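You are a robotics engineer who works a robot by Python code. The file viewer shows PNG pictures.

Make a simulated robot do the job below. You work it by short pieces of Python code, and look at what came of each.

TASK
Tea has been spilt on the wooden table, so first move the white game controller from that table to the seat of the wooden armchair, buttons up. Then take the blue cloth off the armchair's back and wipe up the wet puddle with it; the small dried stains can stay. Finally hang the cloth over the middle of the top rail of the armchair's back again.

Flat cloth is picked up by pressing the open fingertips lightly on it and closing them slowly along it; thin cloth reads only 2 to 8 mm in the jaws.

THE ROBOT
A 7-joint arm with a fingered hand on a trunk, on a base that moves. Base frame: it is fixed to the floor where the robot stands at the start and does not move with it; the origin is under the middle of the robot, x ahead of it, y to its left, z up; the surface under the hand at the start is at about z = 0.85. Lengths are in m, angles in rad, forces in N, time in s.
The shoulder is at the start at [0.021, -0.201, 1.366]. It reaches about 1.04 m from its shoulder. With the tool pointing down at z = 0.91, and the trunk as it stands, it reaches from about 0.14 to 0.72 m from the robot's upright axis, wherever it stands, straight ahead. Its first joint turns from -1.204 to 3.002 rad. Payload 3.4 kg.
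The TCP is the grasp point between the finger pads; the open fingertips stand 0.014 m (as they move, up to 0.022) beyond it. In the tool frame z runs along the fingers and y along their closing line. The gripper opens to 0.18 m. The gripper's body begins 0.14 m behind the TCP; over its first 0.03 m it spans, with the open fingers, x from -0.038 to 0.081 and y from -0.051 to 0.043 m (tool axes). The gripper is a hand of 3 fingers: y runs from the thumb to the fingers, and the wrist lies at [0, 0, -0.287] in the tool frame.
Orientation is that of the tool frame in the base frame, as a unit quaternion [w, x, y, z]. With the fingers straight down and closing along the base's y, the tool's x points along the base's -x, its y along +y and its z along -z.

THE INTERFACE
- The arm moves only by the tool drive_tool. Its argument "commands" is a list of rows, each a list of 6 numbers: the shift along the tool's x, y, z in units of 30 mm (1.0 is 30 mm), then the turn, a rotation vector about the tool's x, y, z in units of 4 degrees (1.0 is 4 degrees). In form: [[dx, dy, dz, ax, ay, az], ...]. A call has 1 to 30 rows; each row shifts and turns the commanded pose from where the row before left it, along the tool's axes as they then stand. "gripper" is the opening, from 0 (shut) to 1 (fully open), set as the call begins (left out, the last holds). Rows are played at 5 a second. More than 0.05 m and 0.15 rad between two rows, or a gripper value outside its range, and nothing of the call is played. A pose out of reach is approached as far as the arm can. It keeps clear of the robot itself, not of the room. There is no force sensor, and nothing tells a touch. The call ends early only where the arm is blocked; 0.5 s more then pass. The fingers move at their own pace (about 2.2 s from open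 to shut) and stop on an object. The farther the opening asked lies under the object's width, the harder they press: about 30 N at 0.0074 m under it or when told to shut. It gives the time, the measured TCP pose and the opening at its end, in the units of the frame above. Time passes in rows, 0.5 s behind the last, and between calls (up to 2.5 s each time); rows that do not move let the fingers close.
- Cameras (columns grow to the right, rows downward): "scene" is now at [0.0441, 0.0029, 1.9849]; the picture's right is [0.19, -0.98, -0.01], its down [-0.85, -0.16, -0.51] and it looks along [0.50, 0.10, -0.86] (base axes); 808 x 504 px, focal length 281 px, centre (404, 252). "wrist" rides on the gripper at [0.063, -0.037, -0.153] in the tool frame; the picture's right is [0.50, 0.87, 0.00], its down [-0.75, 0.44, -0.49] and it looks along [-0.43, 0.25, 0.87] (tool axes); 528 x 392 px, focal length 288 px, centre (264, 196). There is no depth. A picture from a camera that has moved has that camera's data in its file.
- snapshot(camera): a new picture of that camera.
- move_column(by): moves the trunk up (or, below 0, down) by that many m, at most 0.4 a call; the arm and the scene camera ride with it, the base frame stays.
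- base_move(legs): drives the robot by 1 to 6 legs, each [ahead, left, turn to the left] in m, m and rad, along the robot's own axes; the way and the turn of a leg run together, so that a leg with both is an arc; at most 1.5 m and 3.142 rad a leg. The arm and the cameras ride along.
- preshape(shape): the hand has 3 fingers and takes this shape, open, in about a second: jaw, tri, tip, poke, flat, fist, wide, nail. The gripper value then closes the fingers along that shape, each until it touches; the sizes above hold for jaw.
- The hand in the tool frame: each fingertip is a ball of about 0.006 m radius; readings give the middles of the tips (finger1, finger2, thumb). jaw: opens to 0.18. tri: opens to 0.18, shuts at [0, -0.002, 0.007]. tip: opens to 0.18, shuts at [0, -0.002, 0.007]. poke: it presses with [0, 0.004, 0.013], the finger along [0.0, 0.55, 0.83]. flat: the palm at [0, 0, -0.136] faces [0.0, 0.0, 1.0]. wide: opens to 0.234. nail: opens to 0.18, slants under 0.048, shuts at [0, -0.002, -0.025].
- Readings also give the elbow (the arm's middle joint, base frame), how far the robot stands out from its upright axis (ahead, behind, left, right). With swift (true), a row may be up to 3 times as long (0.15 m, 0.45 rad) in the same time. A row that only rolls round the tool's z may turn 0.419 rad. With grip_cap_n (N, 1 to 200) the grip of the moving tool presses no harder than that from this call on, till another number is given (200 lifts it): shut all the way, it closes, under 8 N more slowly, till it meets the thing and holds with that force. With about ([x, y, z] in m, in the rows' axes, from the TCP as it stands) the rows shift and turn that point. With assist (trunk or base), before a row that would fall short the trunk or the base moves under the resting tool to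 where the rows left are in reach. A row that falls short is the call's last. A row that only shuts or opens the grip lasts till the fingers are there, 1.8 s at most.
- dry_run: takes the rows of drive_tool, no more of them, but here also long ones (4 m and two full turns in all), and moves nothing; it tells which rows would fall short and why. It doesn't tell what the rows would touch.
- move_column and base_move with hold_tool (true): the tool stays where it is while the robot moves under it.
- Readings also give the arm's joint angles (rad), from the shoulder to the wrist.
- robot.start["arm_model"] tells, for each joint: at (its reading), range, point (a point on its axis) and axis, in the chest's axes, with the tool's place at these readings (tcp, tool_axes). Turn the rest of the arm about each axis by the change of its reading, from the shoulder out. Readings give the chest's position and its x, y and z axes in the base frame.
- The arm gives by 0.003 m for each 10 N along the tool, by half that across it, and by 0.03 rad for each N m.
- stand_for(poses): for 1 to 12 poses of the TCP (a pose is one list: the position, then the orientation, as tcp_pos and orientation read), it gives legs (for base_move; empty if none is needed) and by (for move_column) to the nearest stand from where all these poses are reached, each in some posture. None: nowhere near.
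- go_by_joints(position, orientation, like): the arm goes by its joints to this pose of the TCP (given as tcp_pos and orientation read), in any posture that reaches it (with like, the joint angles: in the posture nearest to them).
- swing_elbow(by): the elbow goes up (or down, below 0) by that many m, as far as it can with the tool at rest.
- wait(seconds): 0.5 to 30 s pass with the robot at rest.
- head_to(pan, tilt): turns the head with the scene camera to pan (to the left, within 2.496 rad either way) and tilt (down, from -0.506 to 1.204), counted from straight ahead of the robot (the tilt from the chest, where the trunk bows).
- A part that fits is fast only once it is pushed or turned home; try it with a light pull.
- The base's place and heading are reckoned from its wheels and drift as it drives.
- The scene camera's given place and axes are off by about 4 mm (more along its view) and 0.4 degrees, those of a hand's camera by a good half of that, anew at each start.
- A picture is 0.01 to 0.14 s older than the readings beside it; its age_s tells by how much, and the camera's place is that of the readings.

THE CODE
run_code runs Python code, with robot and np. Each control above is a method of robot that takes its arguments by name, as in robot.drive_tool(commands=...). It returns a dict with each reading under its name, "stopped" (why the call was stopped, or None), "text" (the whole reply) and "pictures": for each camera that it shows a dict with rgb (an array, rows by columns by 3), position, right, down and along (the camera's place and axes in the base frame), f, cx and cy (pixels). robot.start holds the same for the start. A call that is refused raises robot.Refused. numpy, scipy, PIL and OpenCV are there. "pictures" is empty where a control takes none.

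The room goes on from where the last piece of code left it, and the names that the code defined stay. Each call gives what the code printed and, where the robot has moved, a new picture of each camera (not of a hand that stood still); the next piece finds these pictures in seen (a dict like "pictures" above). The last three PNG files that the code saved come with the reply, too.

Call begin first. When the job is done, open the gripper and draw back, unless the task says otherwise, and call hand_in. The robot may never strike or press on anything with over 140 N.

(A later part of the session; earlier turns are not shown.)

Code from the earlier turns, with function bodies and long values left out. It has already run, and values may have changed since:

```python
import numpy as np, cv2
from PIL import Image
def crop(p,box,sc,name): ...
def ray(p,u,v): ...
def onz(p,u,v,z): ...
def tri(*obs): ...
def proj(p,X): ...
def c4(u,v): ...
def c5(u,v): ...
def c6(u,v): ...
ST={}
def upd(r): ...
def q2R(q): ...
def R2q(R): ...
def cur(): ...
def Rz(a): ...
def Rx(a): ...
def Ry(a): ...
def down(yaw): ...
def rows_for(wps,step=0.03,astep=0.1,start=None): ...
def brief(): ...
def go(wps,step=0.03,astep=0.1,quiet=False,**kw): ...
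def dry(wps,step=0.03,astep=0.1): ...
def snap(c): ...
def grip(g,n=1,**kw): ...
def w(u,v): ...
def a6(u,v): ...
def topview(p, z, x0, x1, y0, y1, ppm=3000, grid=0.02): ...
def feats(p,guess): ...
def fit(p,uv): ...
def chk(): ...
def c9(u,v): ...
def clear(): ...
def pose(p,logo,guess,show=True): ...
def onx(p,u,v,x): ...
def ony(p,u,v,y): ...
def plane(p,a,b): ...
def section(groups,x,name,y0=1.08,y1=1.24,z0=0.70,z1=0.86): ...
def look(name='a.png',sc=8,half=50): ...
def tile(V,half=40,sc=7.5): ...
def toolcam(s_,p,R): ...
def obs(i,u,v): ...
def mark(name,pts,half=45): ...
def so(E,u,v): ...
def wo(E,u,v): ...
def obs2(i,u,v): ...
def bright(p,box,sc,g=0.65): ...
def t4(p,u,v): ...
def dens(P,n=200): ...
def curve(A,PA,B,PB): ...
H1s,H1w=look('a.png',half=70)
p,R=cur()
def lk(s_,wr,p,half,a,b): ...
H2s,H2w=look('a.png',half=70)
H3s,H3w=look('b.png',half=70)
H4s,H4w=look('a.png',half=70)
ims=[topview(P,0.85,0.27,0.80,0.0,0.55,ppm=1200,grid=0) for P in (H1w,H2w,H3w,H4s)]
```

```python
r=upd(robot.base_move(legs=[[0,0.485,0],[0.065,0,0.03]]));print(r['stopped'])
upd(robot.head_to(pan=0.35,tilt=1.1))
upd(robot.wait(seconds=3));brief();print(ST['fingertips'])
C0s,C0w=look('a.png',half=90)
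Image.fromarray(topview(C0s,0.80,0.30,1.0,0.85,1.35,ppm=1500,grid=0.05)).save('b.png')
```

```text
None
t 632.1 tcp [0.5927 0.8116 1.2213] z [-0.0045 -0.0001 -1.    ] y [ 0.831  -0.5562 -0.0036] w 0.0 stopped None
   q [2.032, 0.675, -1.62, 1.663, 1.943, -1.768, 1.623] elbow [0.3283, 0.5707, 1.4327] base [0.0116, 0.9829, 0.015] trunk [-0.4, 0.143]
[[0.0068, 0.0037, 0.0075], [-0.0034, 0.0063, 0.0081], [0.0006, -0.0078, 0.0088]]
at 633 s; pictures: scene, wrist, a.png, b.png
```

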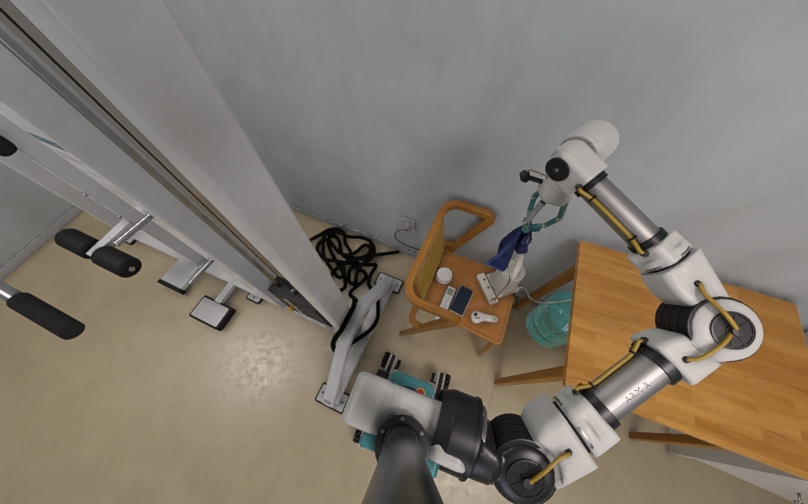

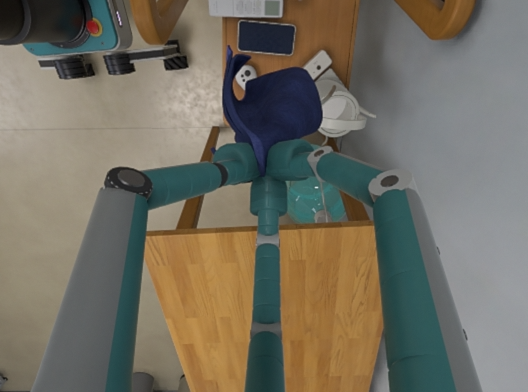

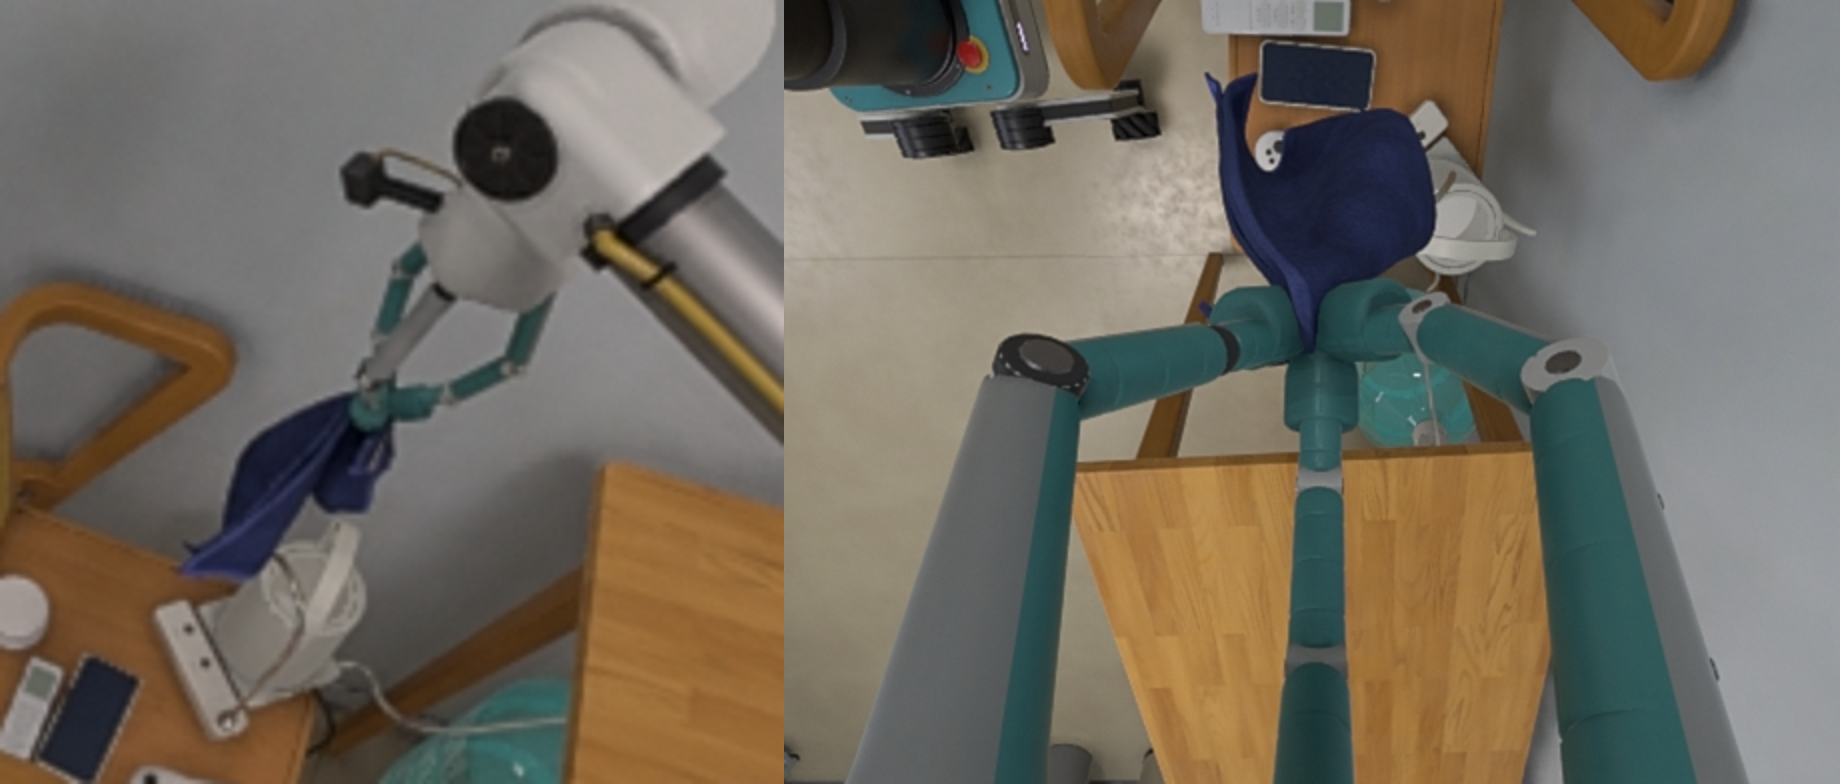

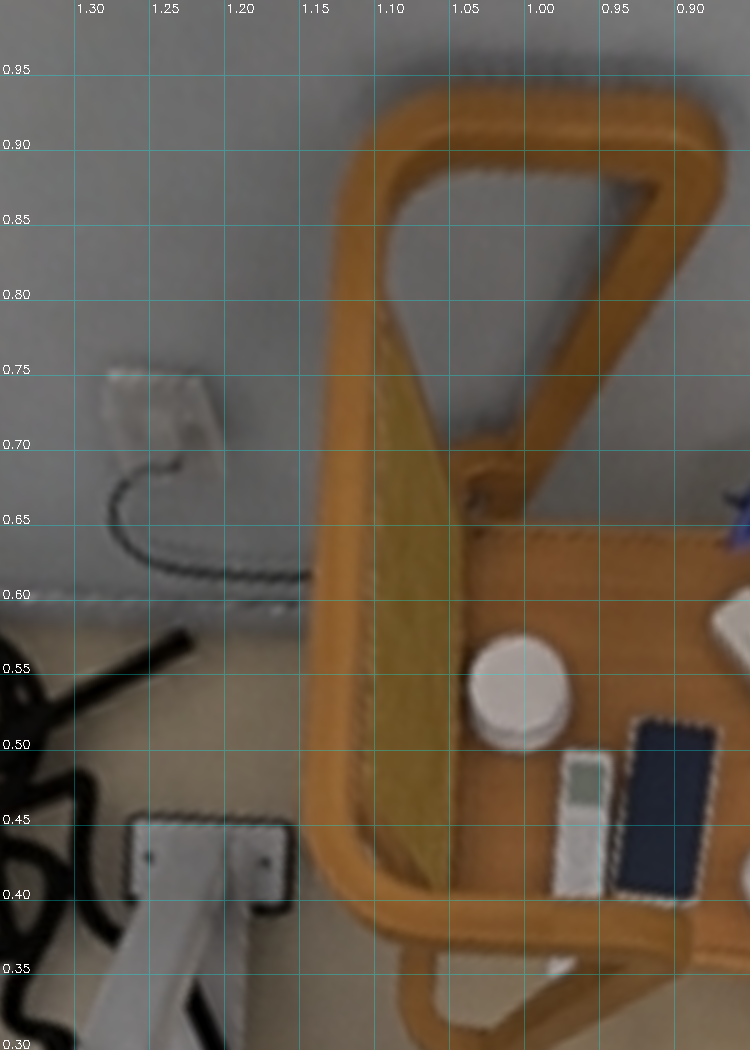

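```python
YAW=-124
Rd=lambda th: Rx(th)@down(YAW)
railpts=[np.array([x,1.121-0.06*(x-0.655),0.80]) for x in (0.5,0.58,0.655,0.73,0.81)]
A1=(np.array([0.66,1.05,1.17]),Rd(0));A2=(np.array([0.66,1.18,1.13]),Rd(5));A3=(np.array([0.66,1.18,0.94]),Rd(5))
arc=[(np.array([0.655,1.138-0.14*np.sin(np.radians(a)),0.80+0.14*np.cos(np.radians(a))]),Rd(th)) for a,th in ((0,10),(30,25),(60,40),(85,45))]
fin=(np.array([0.652,1.03,0.73]),Rd(45))
r=dry([A1,A2,A3]+arc+[fin],step=0.045)
```

```text
every row is in reach
fingertips at the last pose, as now bent (base frame): [[0.658, 1.039, 0.726], [0.655, 1.033, 0.718], [0.645, 1.04, 0.725]]
at 636 s; pictures: scene, wrist
```

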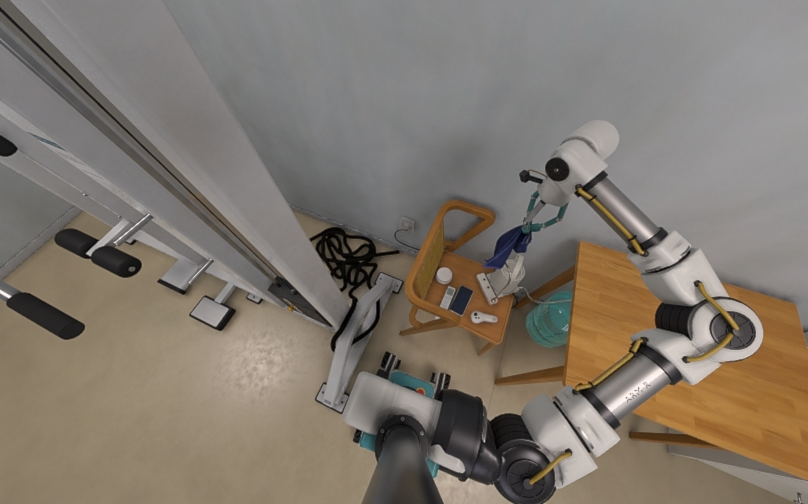

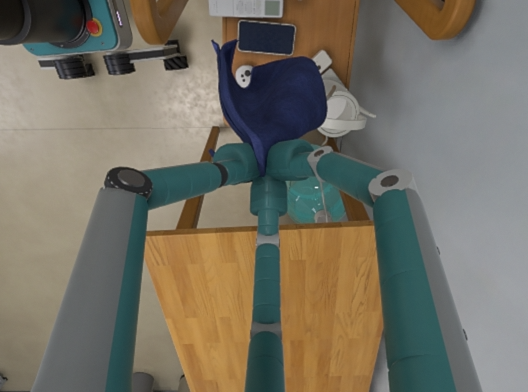

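```python
go([A1,A2],step=0.015,astep=0.03)
upd(robot.wait(seconds=2))
s_,wr=mark('a.png',railpts,half=70);print(ST['fingertips'])
```

```text
t 645.2 tcp [0.66   1.1814 1.1275] z [ 0.0014  0.0823 -0.9966] y [ 0.8301 -0.5558 -0.0447] w 0.0 stopped None
   q [1.829, -0.218, -1.613, 0.803, 1.847, -1.592, 1.639] elbow [0.3906, 0.9038, 1.3759] base [0.0115, 0.9833, 0.015] trunk [-0.4, 0.143]
[[0.0068, 0.0037, 0.0075], [-0.0034, 0.0063, 0.0081], [0.0006, -0.0078, 0.0088]]
at 648 s; pictures: scene, wrist, a.png
```

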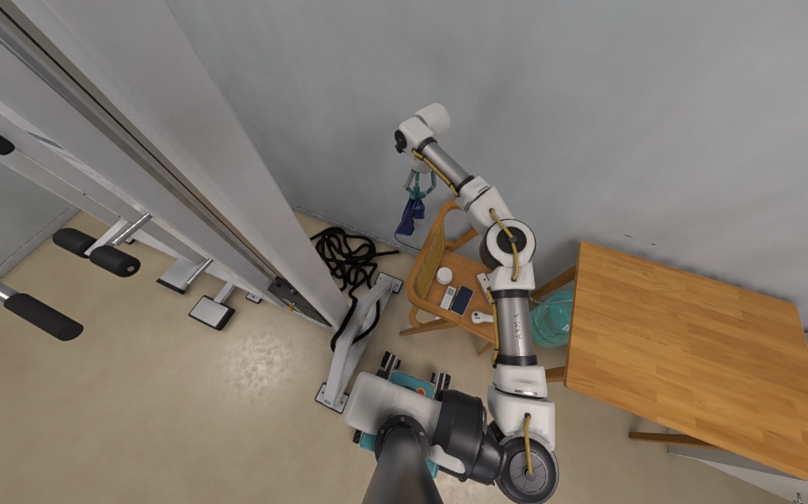

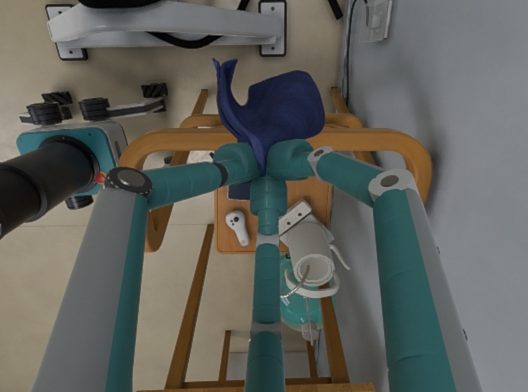

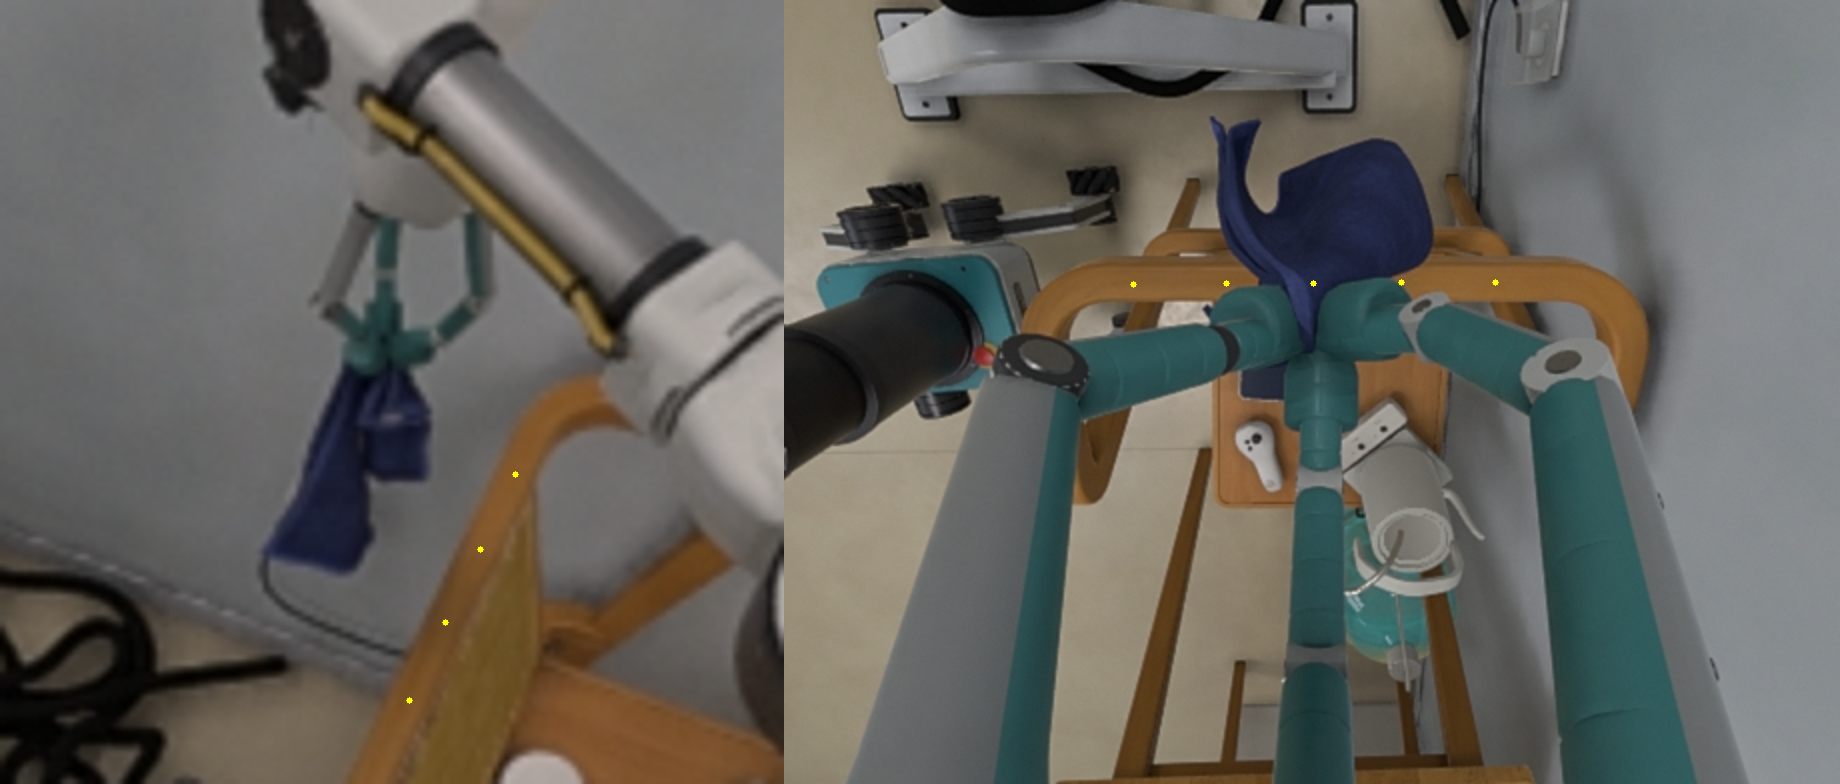

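```python
A3=(np.array([0.668,1.178,0.935]),Rd(5))
go([(np.array([0.668,1.18,1.05]),Rd(5)),A3],step=0.012,astep=0.03)
upd(robot.wait(seconds=1))
s_,wr=mark('a.png',railpts,half=50);print(ST['fingertips']);clear()
```

```text
t 652.4 tcp [0.6658 1.1784 0.9366] z [-0.0059  0.0919 -0.9958] y [ 0.8289 -0.5566 -0.0563] w 0.0 stopped None
   q [1.559, -0.201, -1.74, 0.843, 1.707, -1.353, 1.639] elbow [0.401, 0.8954, 1.2756] base [0.0116, 0.9833, 0.015] trunk [-0.4, 0.143]
[[0.0068, 0.0037, 0.0075], [-0.0027, 0.006, 0.0077], [0.0006, -0.0078, 0.0088]]
table clearance (axis) upper,fore,hand [0.5288 0.5513 0.6394] shoulder [0.0375 0.787  1.2921]
at 654 s; pictures: scene, wrist, a.png
```

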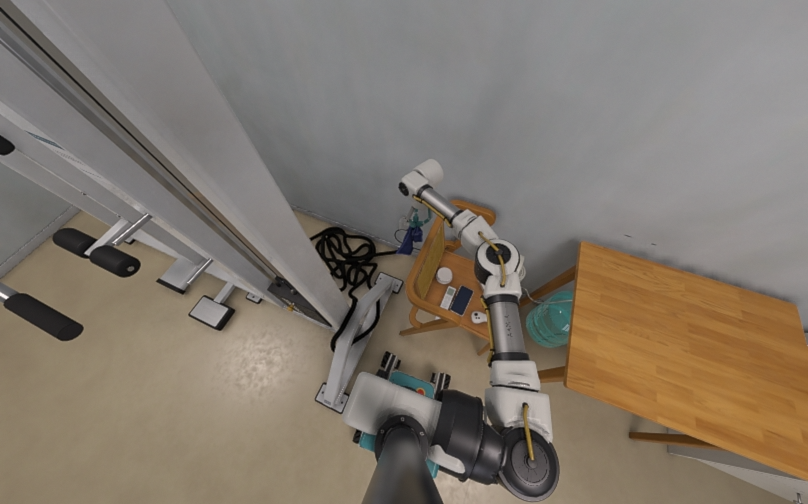

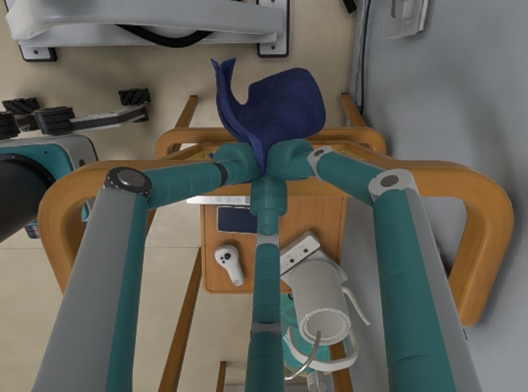

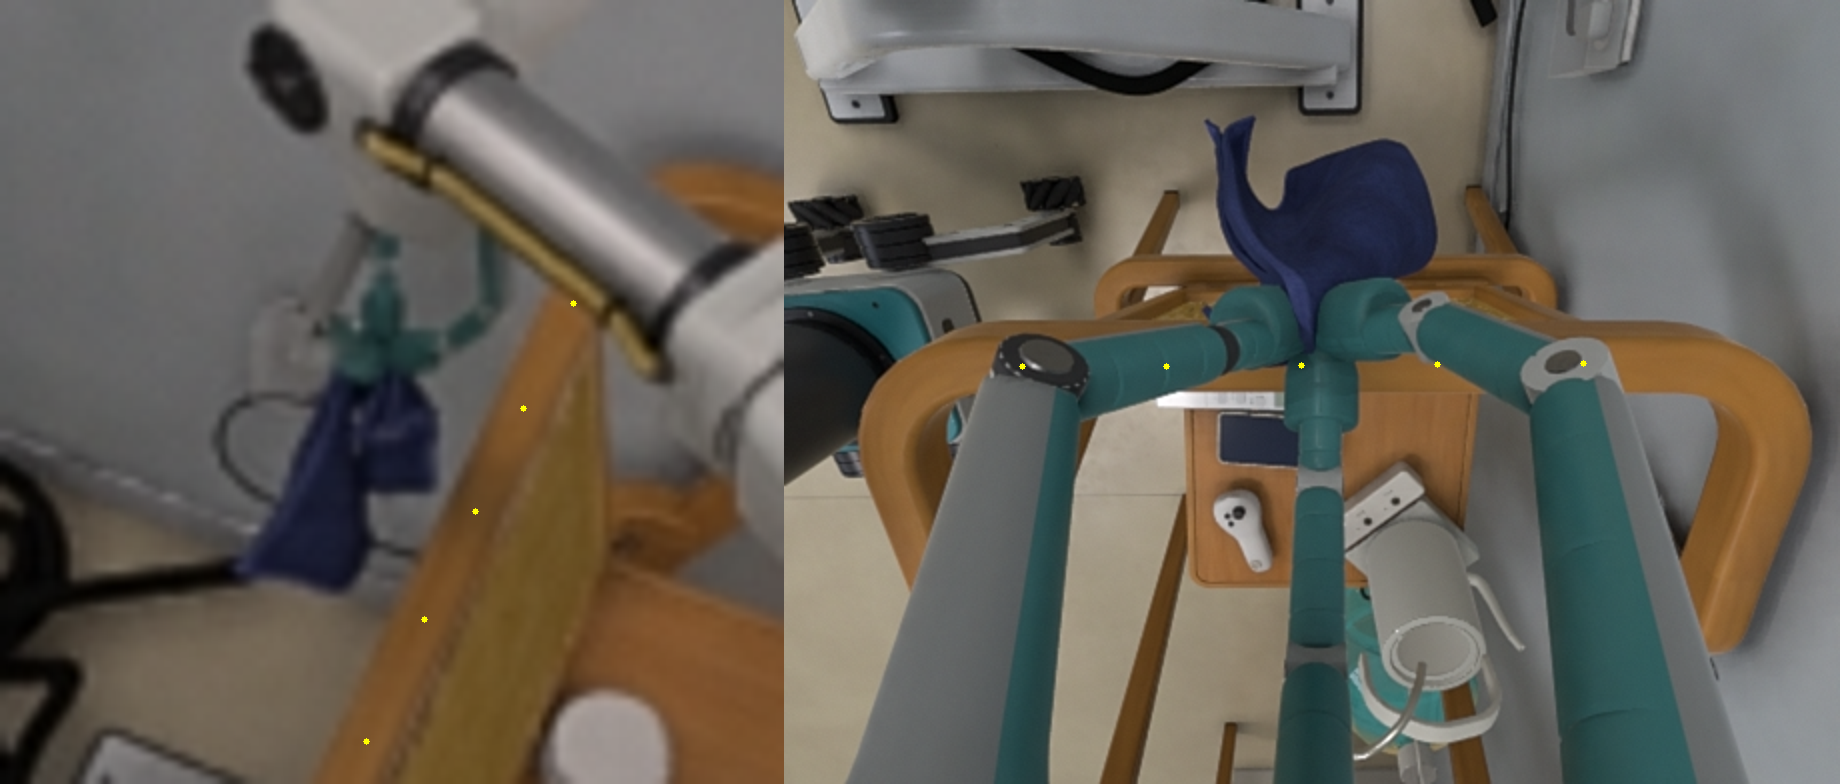

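```python
go([(np.array([0.668,1.13,0.945]),Rd(10)),(np.array([0.666,1.075,0.93]),Rd(22))],step=0.008,astep=0.03)
s_,wr=mark('a.png',railpts,half=40)
go([(np.array([0.664,1.03,0.89]),Rd(35))],step=0.008,astep=0.03)
s_,wr=mark('b.png',railpts,half=40);print(ST['fingertips']);clear()
```

```text
t 660.0 tcp [0.6666 1.075  0.9308] z [ 0.0042  0.3735 -0.9276] y [ 0.8285 -0.5208 -0.206 ] w 0.0 stopped None
   q [1.494, 0.295, -1.665, 1.358, 1.698, -1.1, 1.627] elbow [0.4132, 0.7072, 1.2633] base [0.0116, 0.9833, 0.015] trunk [-0.4, 0.143]
t 664.3 tcp [0.6637 1.0294 0.8889] z [-0.0005  0.5725 -0.8199] y [ 0.8303 -0.4567 -0.3194] w 0.0 stopped None
   q [1.333, 0.473, -1.559, 1.395, 1.78, -0.96, 1.382] elbow [0.3848, 0.6424, 1.2105] base [0.0116, 0.9833, 0.015] trunk [-0.405, 0.138]
[[0.0068, 0.0037, 0.0075], [-0.001, 0.0057, 0.0071], [0.0006, -0.0078, 0.0088]]
table clearance (axis) upper,fore,hand [0.3734 0.3713 0.4194] shoulder [0.0372 0.7849 1.3   ]
at 665 s; pictures: scene, wrist, a.png, b.png
```

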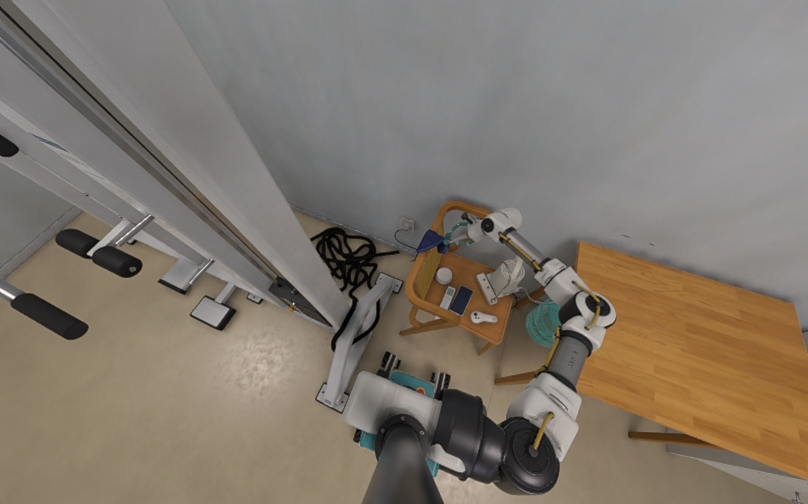

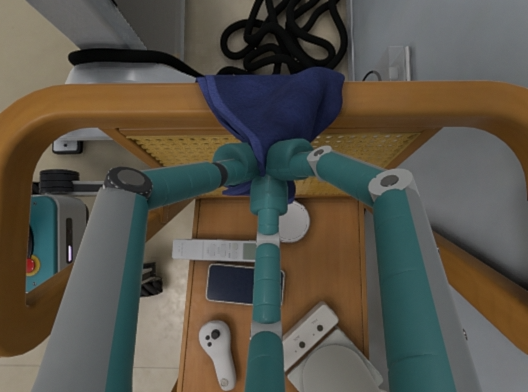

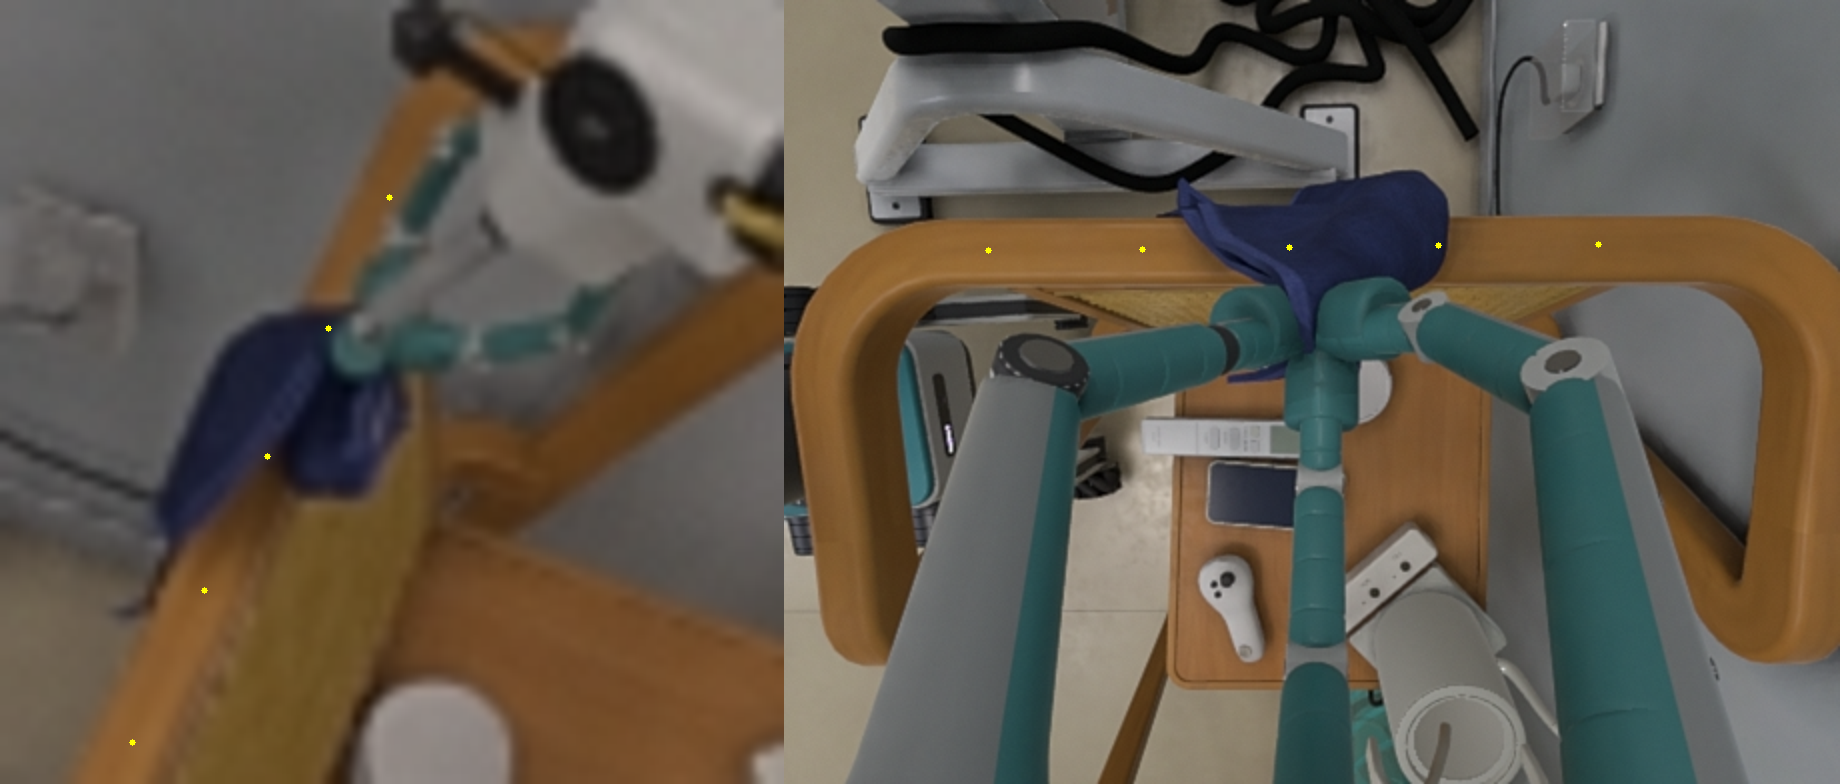

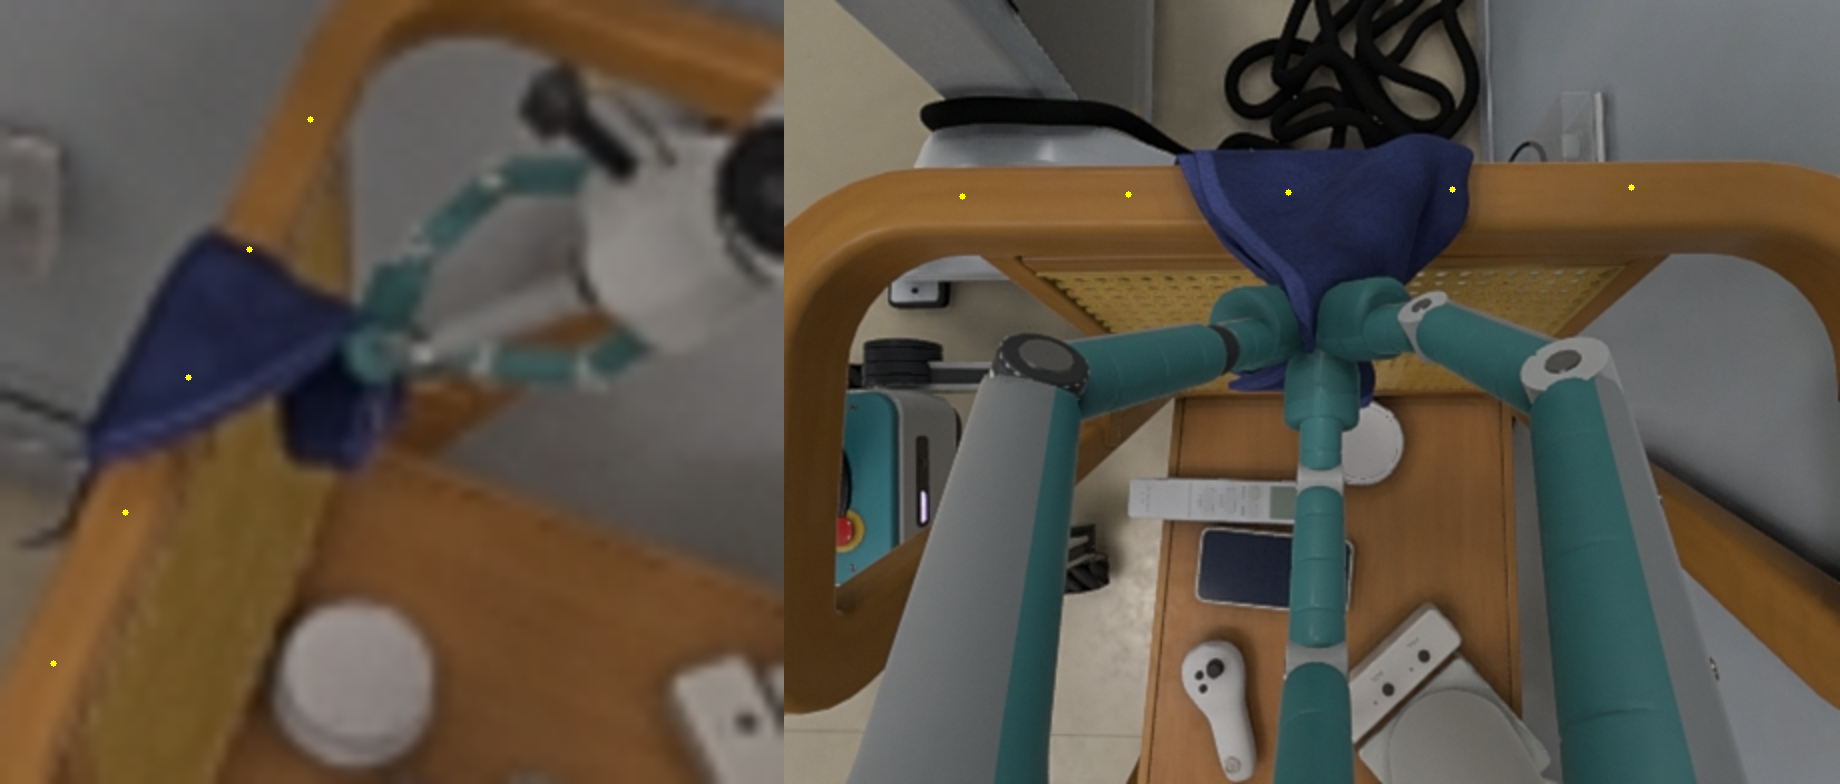

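```python
go([(np.array([0.663,1.008,0.845]),Rd(42)),(np.array([0.662,1.003,0.80]),Rd(45))],step=0.008,astep=0.03)
s_,wr=mark('a.png',railpts,half=40)
go([(np.array([0.661,1.015,0.765]),Rd(45)),(np.array([0.66,1.04,0.735]),Rd(42))],step=0.008,astep=0.03)
s_,wr=mark('b.png',railpts,half=40);print(ST['fingertips']);clear()
```

```text
t 667.8 tcp [0.6625 1.0037 0.7993] z [-0.0051  0.7046 -0.7096] y [ 0.8263 -0.3967 -0.3998] w 0.0 stopped None
   q [1.114, 0.466, -1.422, 1.169, 1.937, -0.911, 0.99] elbow [0.3578, 0.642, 1.1395] base [0.0115, 0.9833, 0.015] trunk [-0.405, 0.138]
t 670.7 tcp [0.6603 1.0398 0.7348] z [ 0.0029  0.6742 -0.7386] y [ 0.8328 -0.4105 -0.3714] w 0.0 stopped None
   q [1.059, 0.316, -1.454, 0.986, 1.897, -0.857, 0.934] elbow [0.3618, 0.6988, 1.1118] base [0.0116, 0.9833, 0.015] trunk [-0.405, 0.138]
[[0.0068, 0.0037, 0.0075], [-0.001, 0.0057, 0.0071], [0.0006, -0.0078, 0.0088]]
table clearance (axis) upper,fore,hand [0.3036 0.2891 0.3165] shoulder [0.037  0.7851 1.3003]
at 671 s; pictures: scene, wrist, a.png, b.png
```

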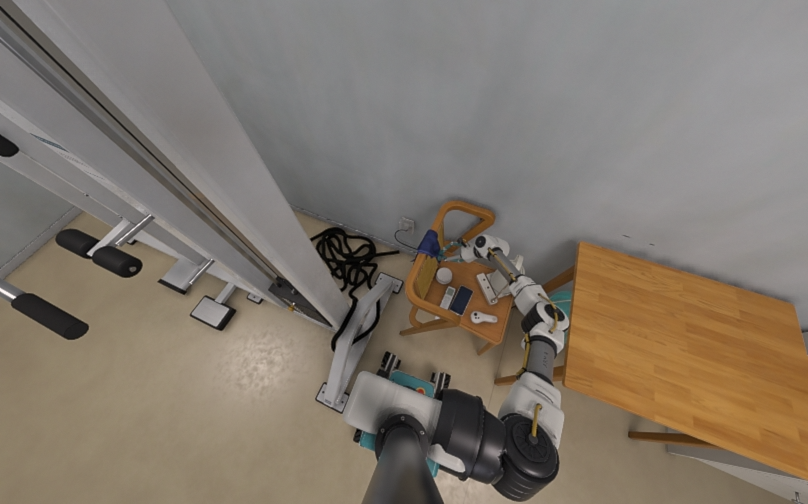

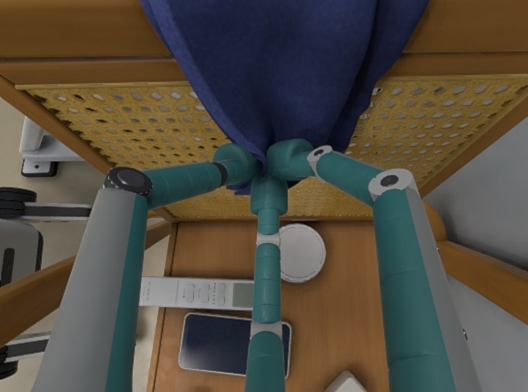

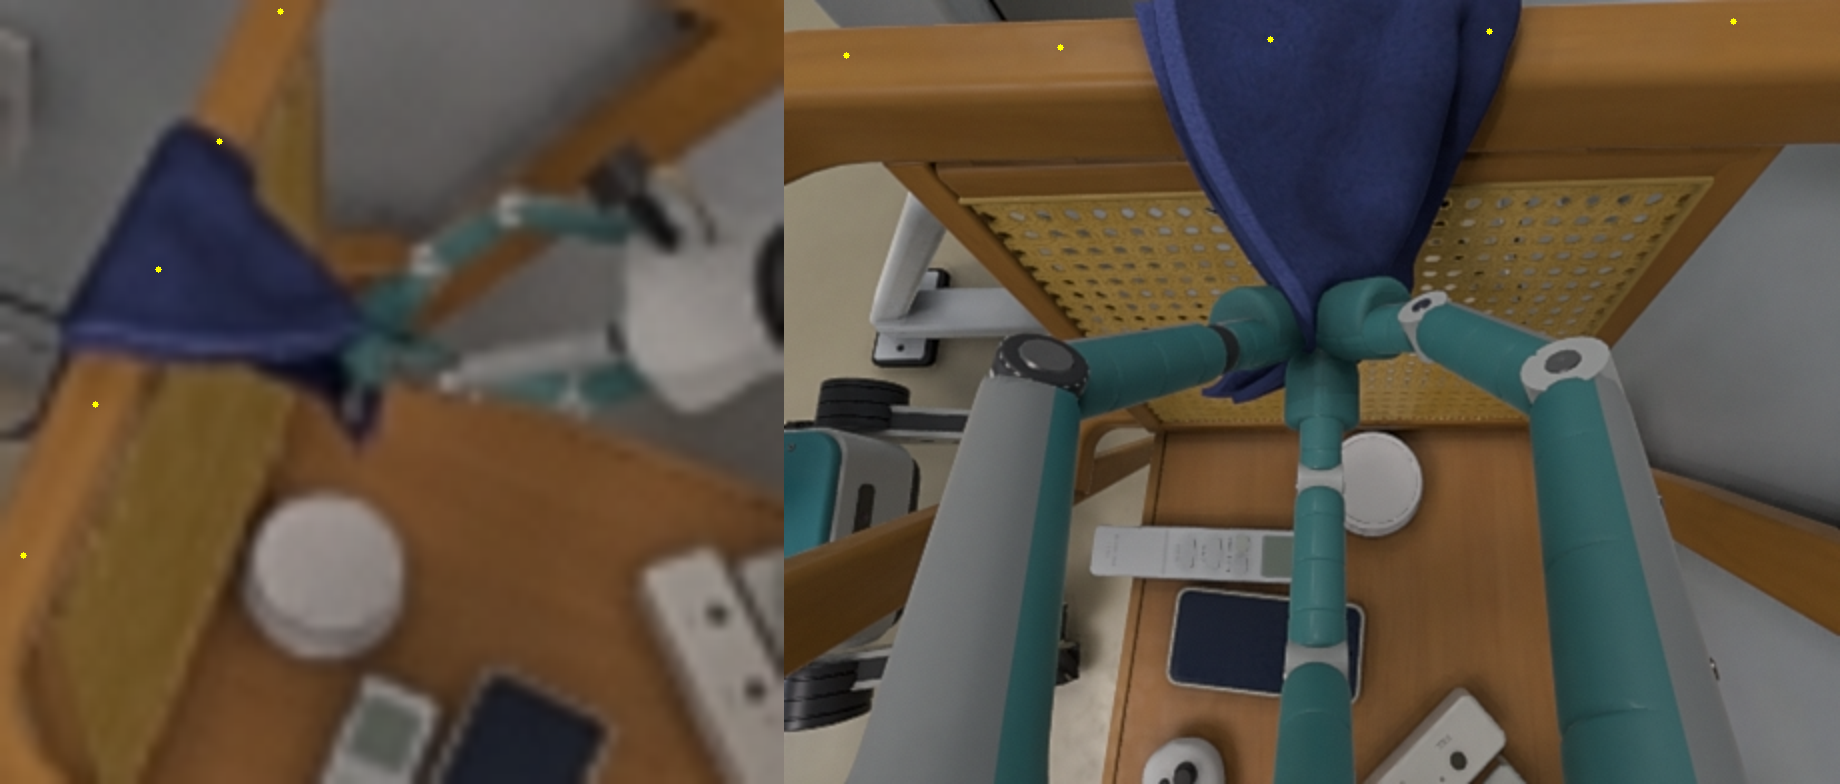

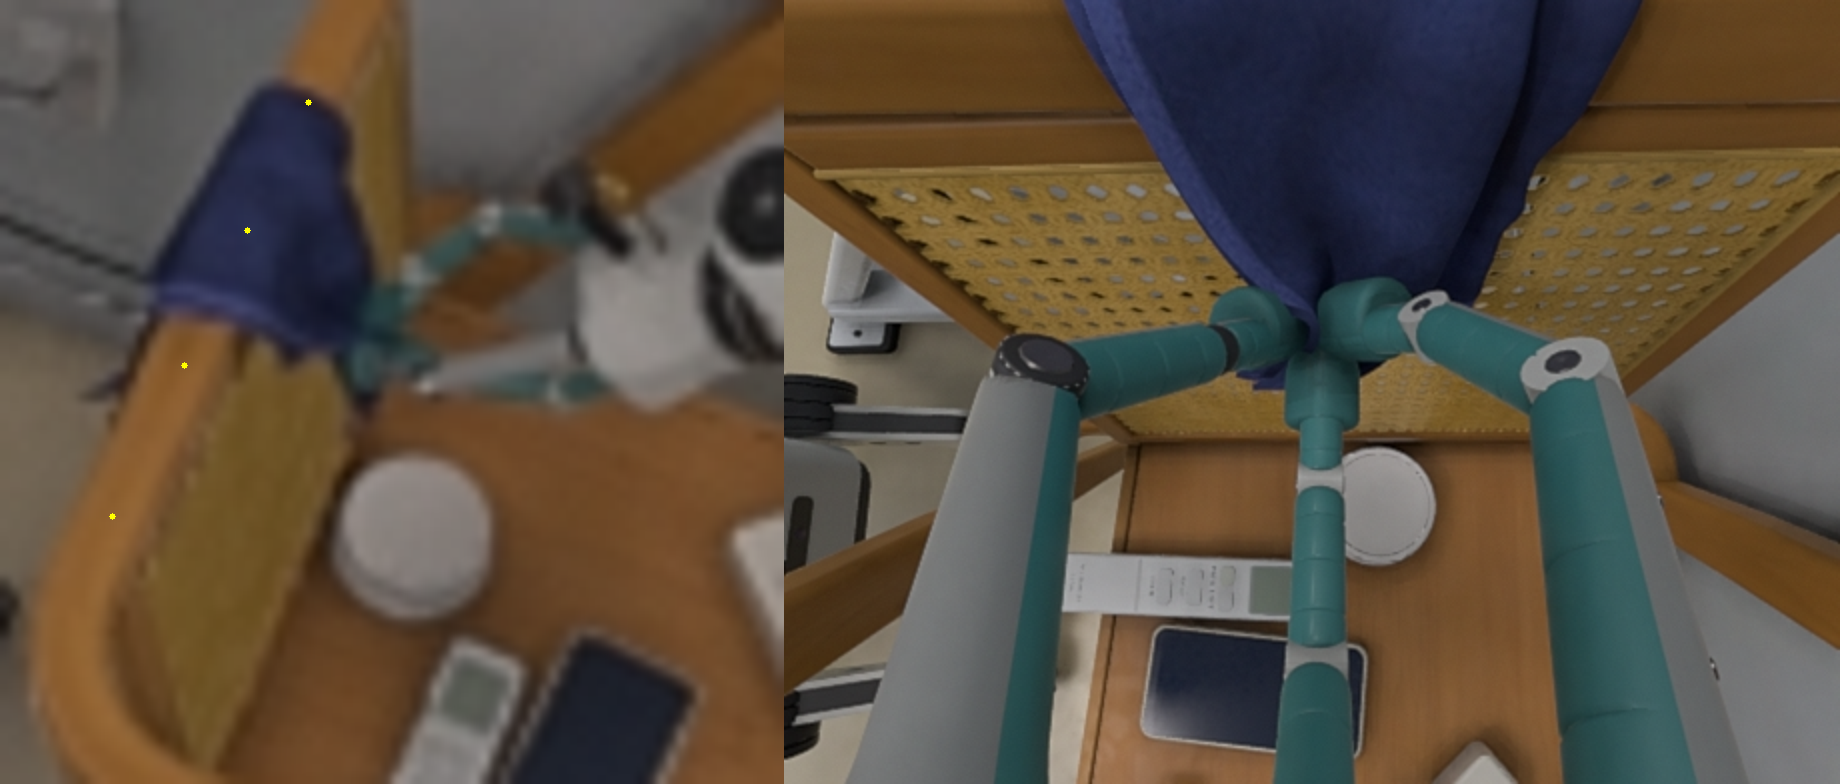

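```python
Pf=np.array([0.66,1.055,0.722])
go([(Pf,Rd(42))],step=0.006)
grip(0.12,n=4);grip(0.3,n=5)
s_,wr=mark('a.png',railpts,half=40)
go([(Pf+np.array([0,-0.05,0.01]),Rd(42))],step=0.006)
upd(robot.wait(seconds=1))
s_,wr=mark('b.png',railpts,half=40)
```

```text
t 672.1 tcp [0.6609 1.0561 0.7235] z [ 0.007   0.6671 -0.745 ] y [ 0.8271 -0.4225 -0.3705] w 0.0 stopped None
   q [1.047, 0.267, -1.454, 0.935, 1.881, -0.848, 0.937] elbow [0.3632, 0.7161, 1.1092] base [0.0116, 0.9833, 0.015] trunk [-0.405, 0.138]
t 674.2 tcp [0.6609 1.056  0.723 ] z [ 0.0077  0.6673 -0.7448] y [ 0.8262 -0.4238 -0.3712] w 0.0203 stopped None
   q [1.047, 0.267, -1.454, 0.934, 1.881, -0.848, 0.937] elbow [0.3632, 0.7161, 1.1092] base [0.0116, 0.9833, 0.015] trunk [-0.405, 0.138]
   tips [[0.0148, 0.009, 0.0076], [-0.0144, 0.0084, 0.0081], [-0.0002, -0.0176, 0.0078]]
t 676.1 tcp [0.6609 1.056  0.723 ] z [ 0.0077  0.6673 -0.7448] y [ 0.8262 -0.4238 -0.3712] w 0.0514 stopped None
   q [1.047, 0.267, -1.454, 0.934, 1.881, -0.848, 0.937] elbow [0.3632, 0.7161, 1.1092] base [0.0116, 0.9833, 0.015] trunk [-0.405, 0.138]
   tips [[0.0285, 0.0169, 0.0076], [-0.0295, 0.0171, 0.0082], [-0.0002, -0.0333, 0.0078]]
t 678.5 tcp [0.6591 1.0067 0.7318] z [-0.0071  0.6668 -0.7452] y [ 0.8268 -0.4152 -0.3794] w 0.0519 stopped None
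   q [1.058, 0.365, -1.447, 0.99, 1.922, -0.892, 0.897] elbow [0.3606, 0.6787, 1.1159] base [0.0116, 0.9833, 0.015] trunk [-0.405, 0.138]
at 679 s; pictures: scene, wrist, a.png, b.png
```

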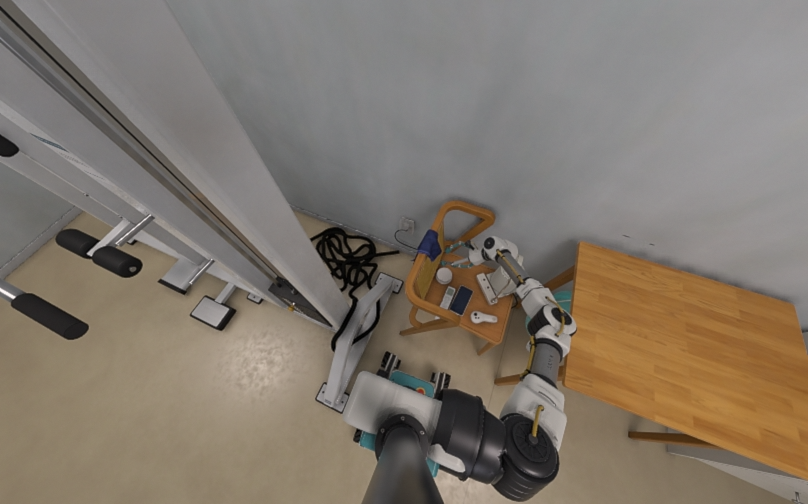

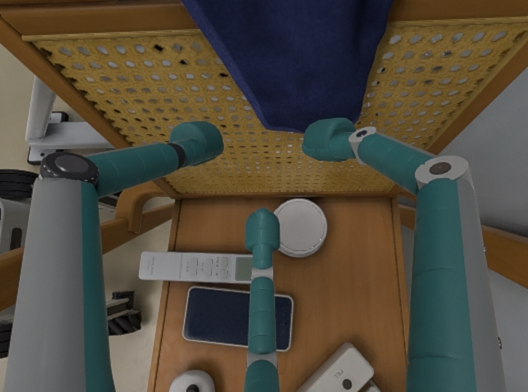

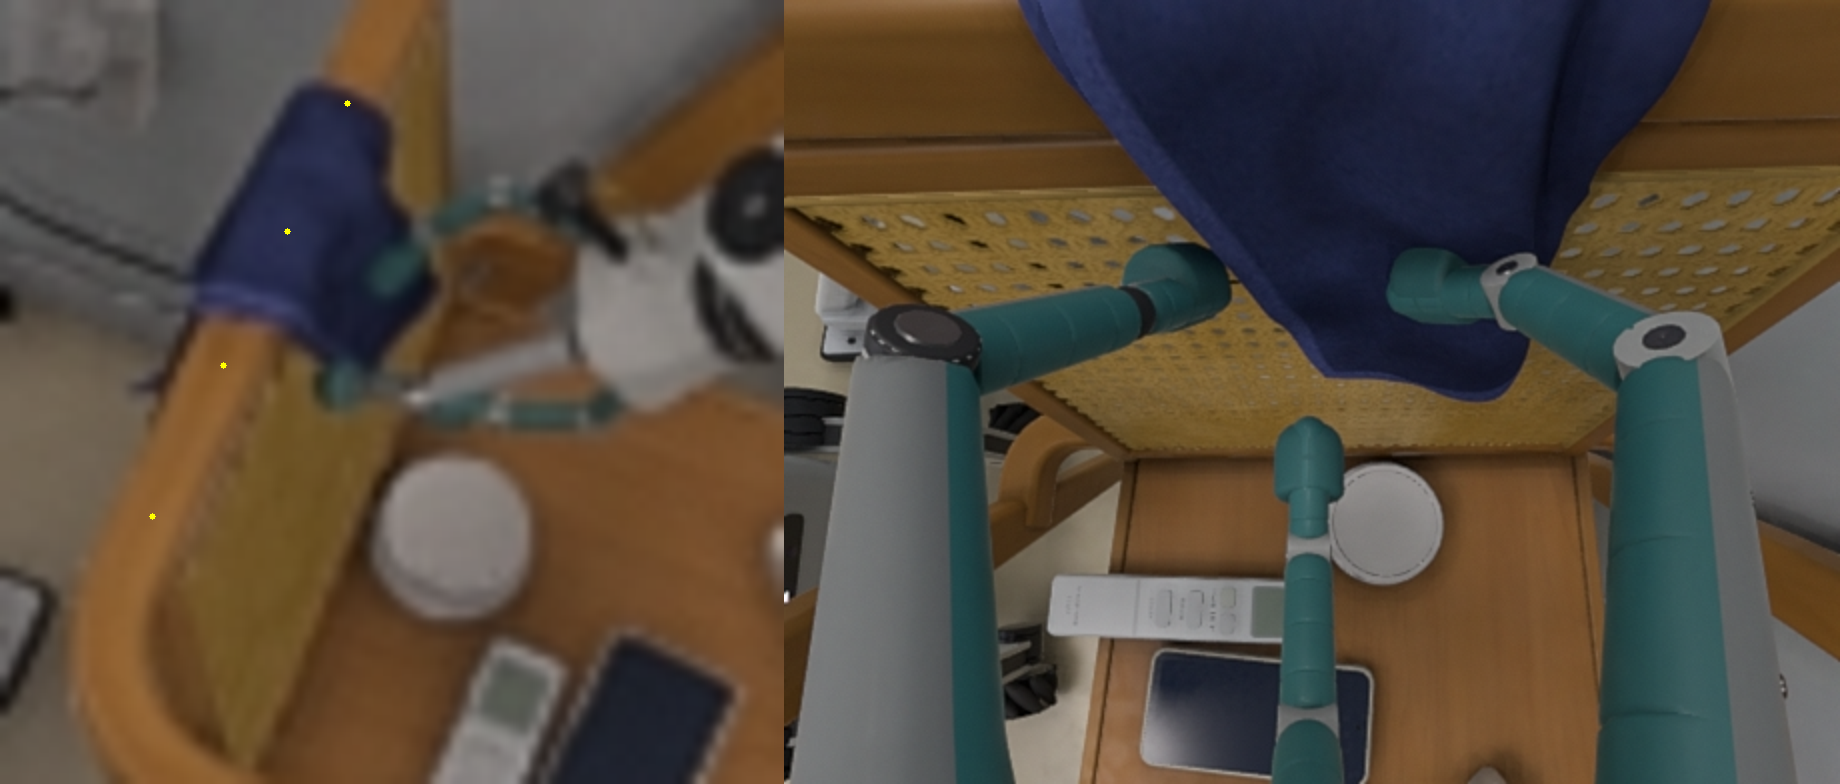

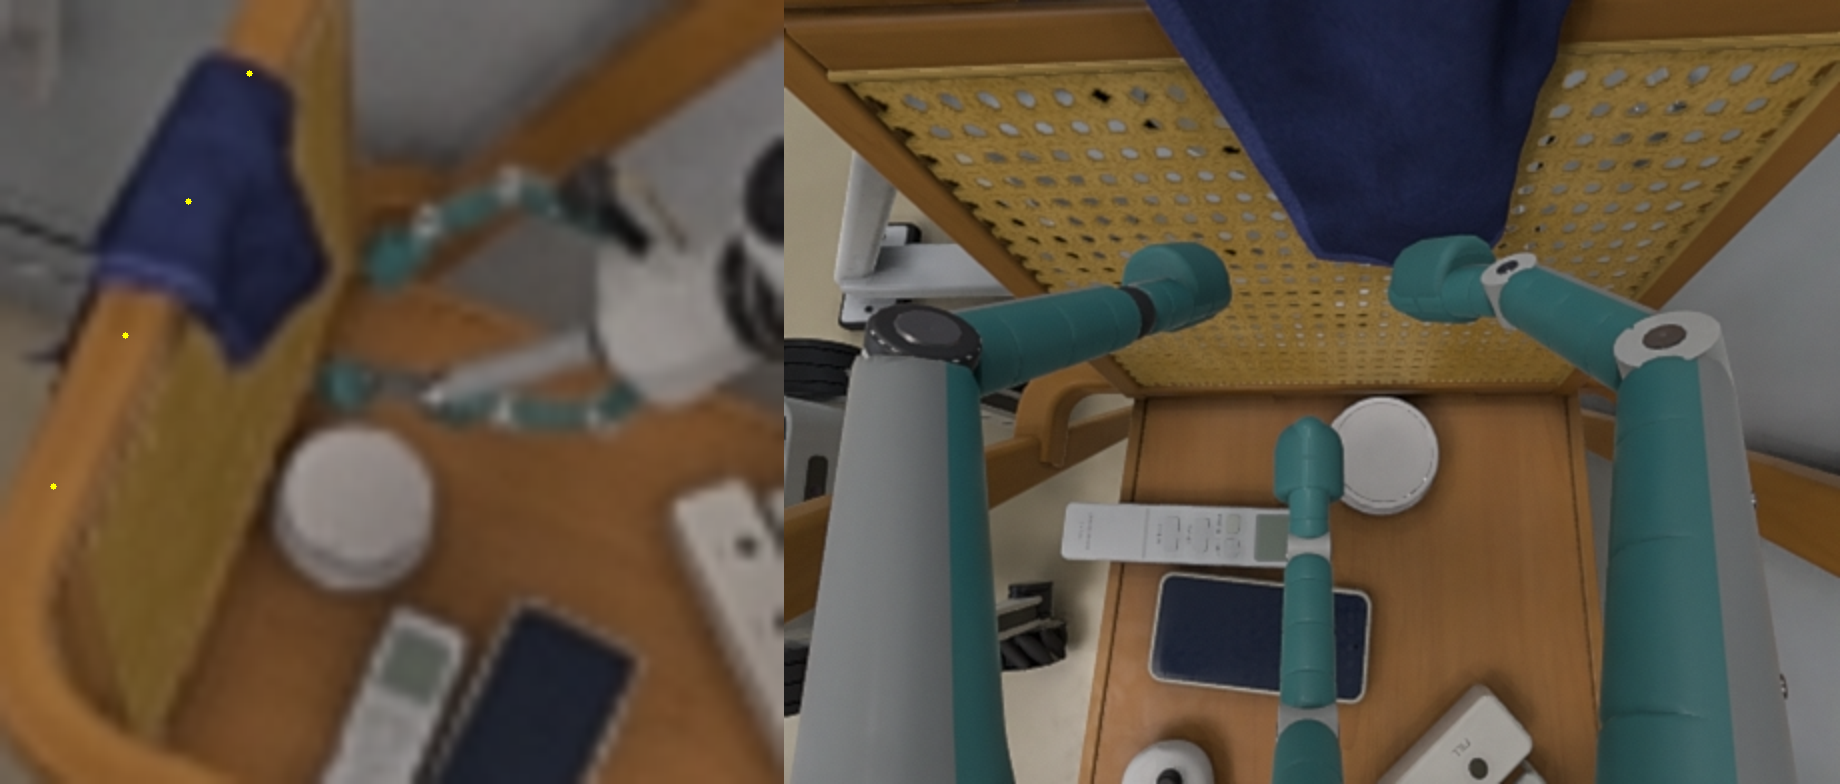

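```python
go([(np.array([0.66,0.98,0.80]),Rd(45)),(np.array([0.66,0.98,0.90]),Rd(55))],step=0.015,astep=0.05)
grip(1.0,n=3)
F1=snap('wrist')
go([(np.array([0.66,1.05,1.02]),Rd(25)),(np.array([0.66,1.17,1.0]),Rd(0))],step=0.02,astep=0.06)
upd(robot.wait(seconds=1))
F2=snap('wrist')
Image.fromarray(np.hstack([np.array(Image.fromarray(F['rgb']).resize((1056,784),Image.BICUBIC)) for F in (F1,F2)])).save('a.png')
```

```text
t 682.4 tcp [0.6599 0.9785 0.9011] z [ 0.0038  0.8202 -0.572 ] y [ 0.8326 -0.3195 -0.4525] w 0.0519 stopped None
   q [1.14, 0.625, -1.309, 1.314, 2.112, -0.967, 0.93] elbow [0.3403, 0.5892, 1.163] base [0.0115, 0.9833, 0.015] trunk [-0.405, 0.138]
t 684.6 tcp [0.6599 0.9784 0.9012] z [ 0.0031  0.82   -0.5724] y [ 0.8313 -0.3203 -0.4543] w 0.18 stopped None
   q [1.14, 0.625, -1.309, 1.312, 2.112, -0.969, 0.929] elbow [0.3403, 0.5892, 1.163] base [0.0116, 0.9833, 0.015] trunk [-0.405, 0.138]
   tips [[0.084, 0.048, 0.0073], [-0.0826, 0.0484, 0.0085], [0.0003, -0.0966, 0.0063]]
t 689.4 tcp [0.6605 1.169  0.9997] z [ 0.0027 -0.0008 -1.    ] y [ 0.832  -0.5547  0.0027] w 0.18 stopped None
   q [1.628, -0.225, -1.702, 0.841, 1.693, -1.494, 1.663] elbow [0.4021, 0.9053, 1.3134] base [0.0116, 0.9833, 0.015] trunk [-0.405, 0.138]
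at 690 s; pictures: scene, wrist
```

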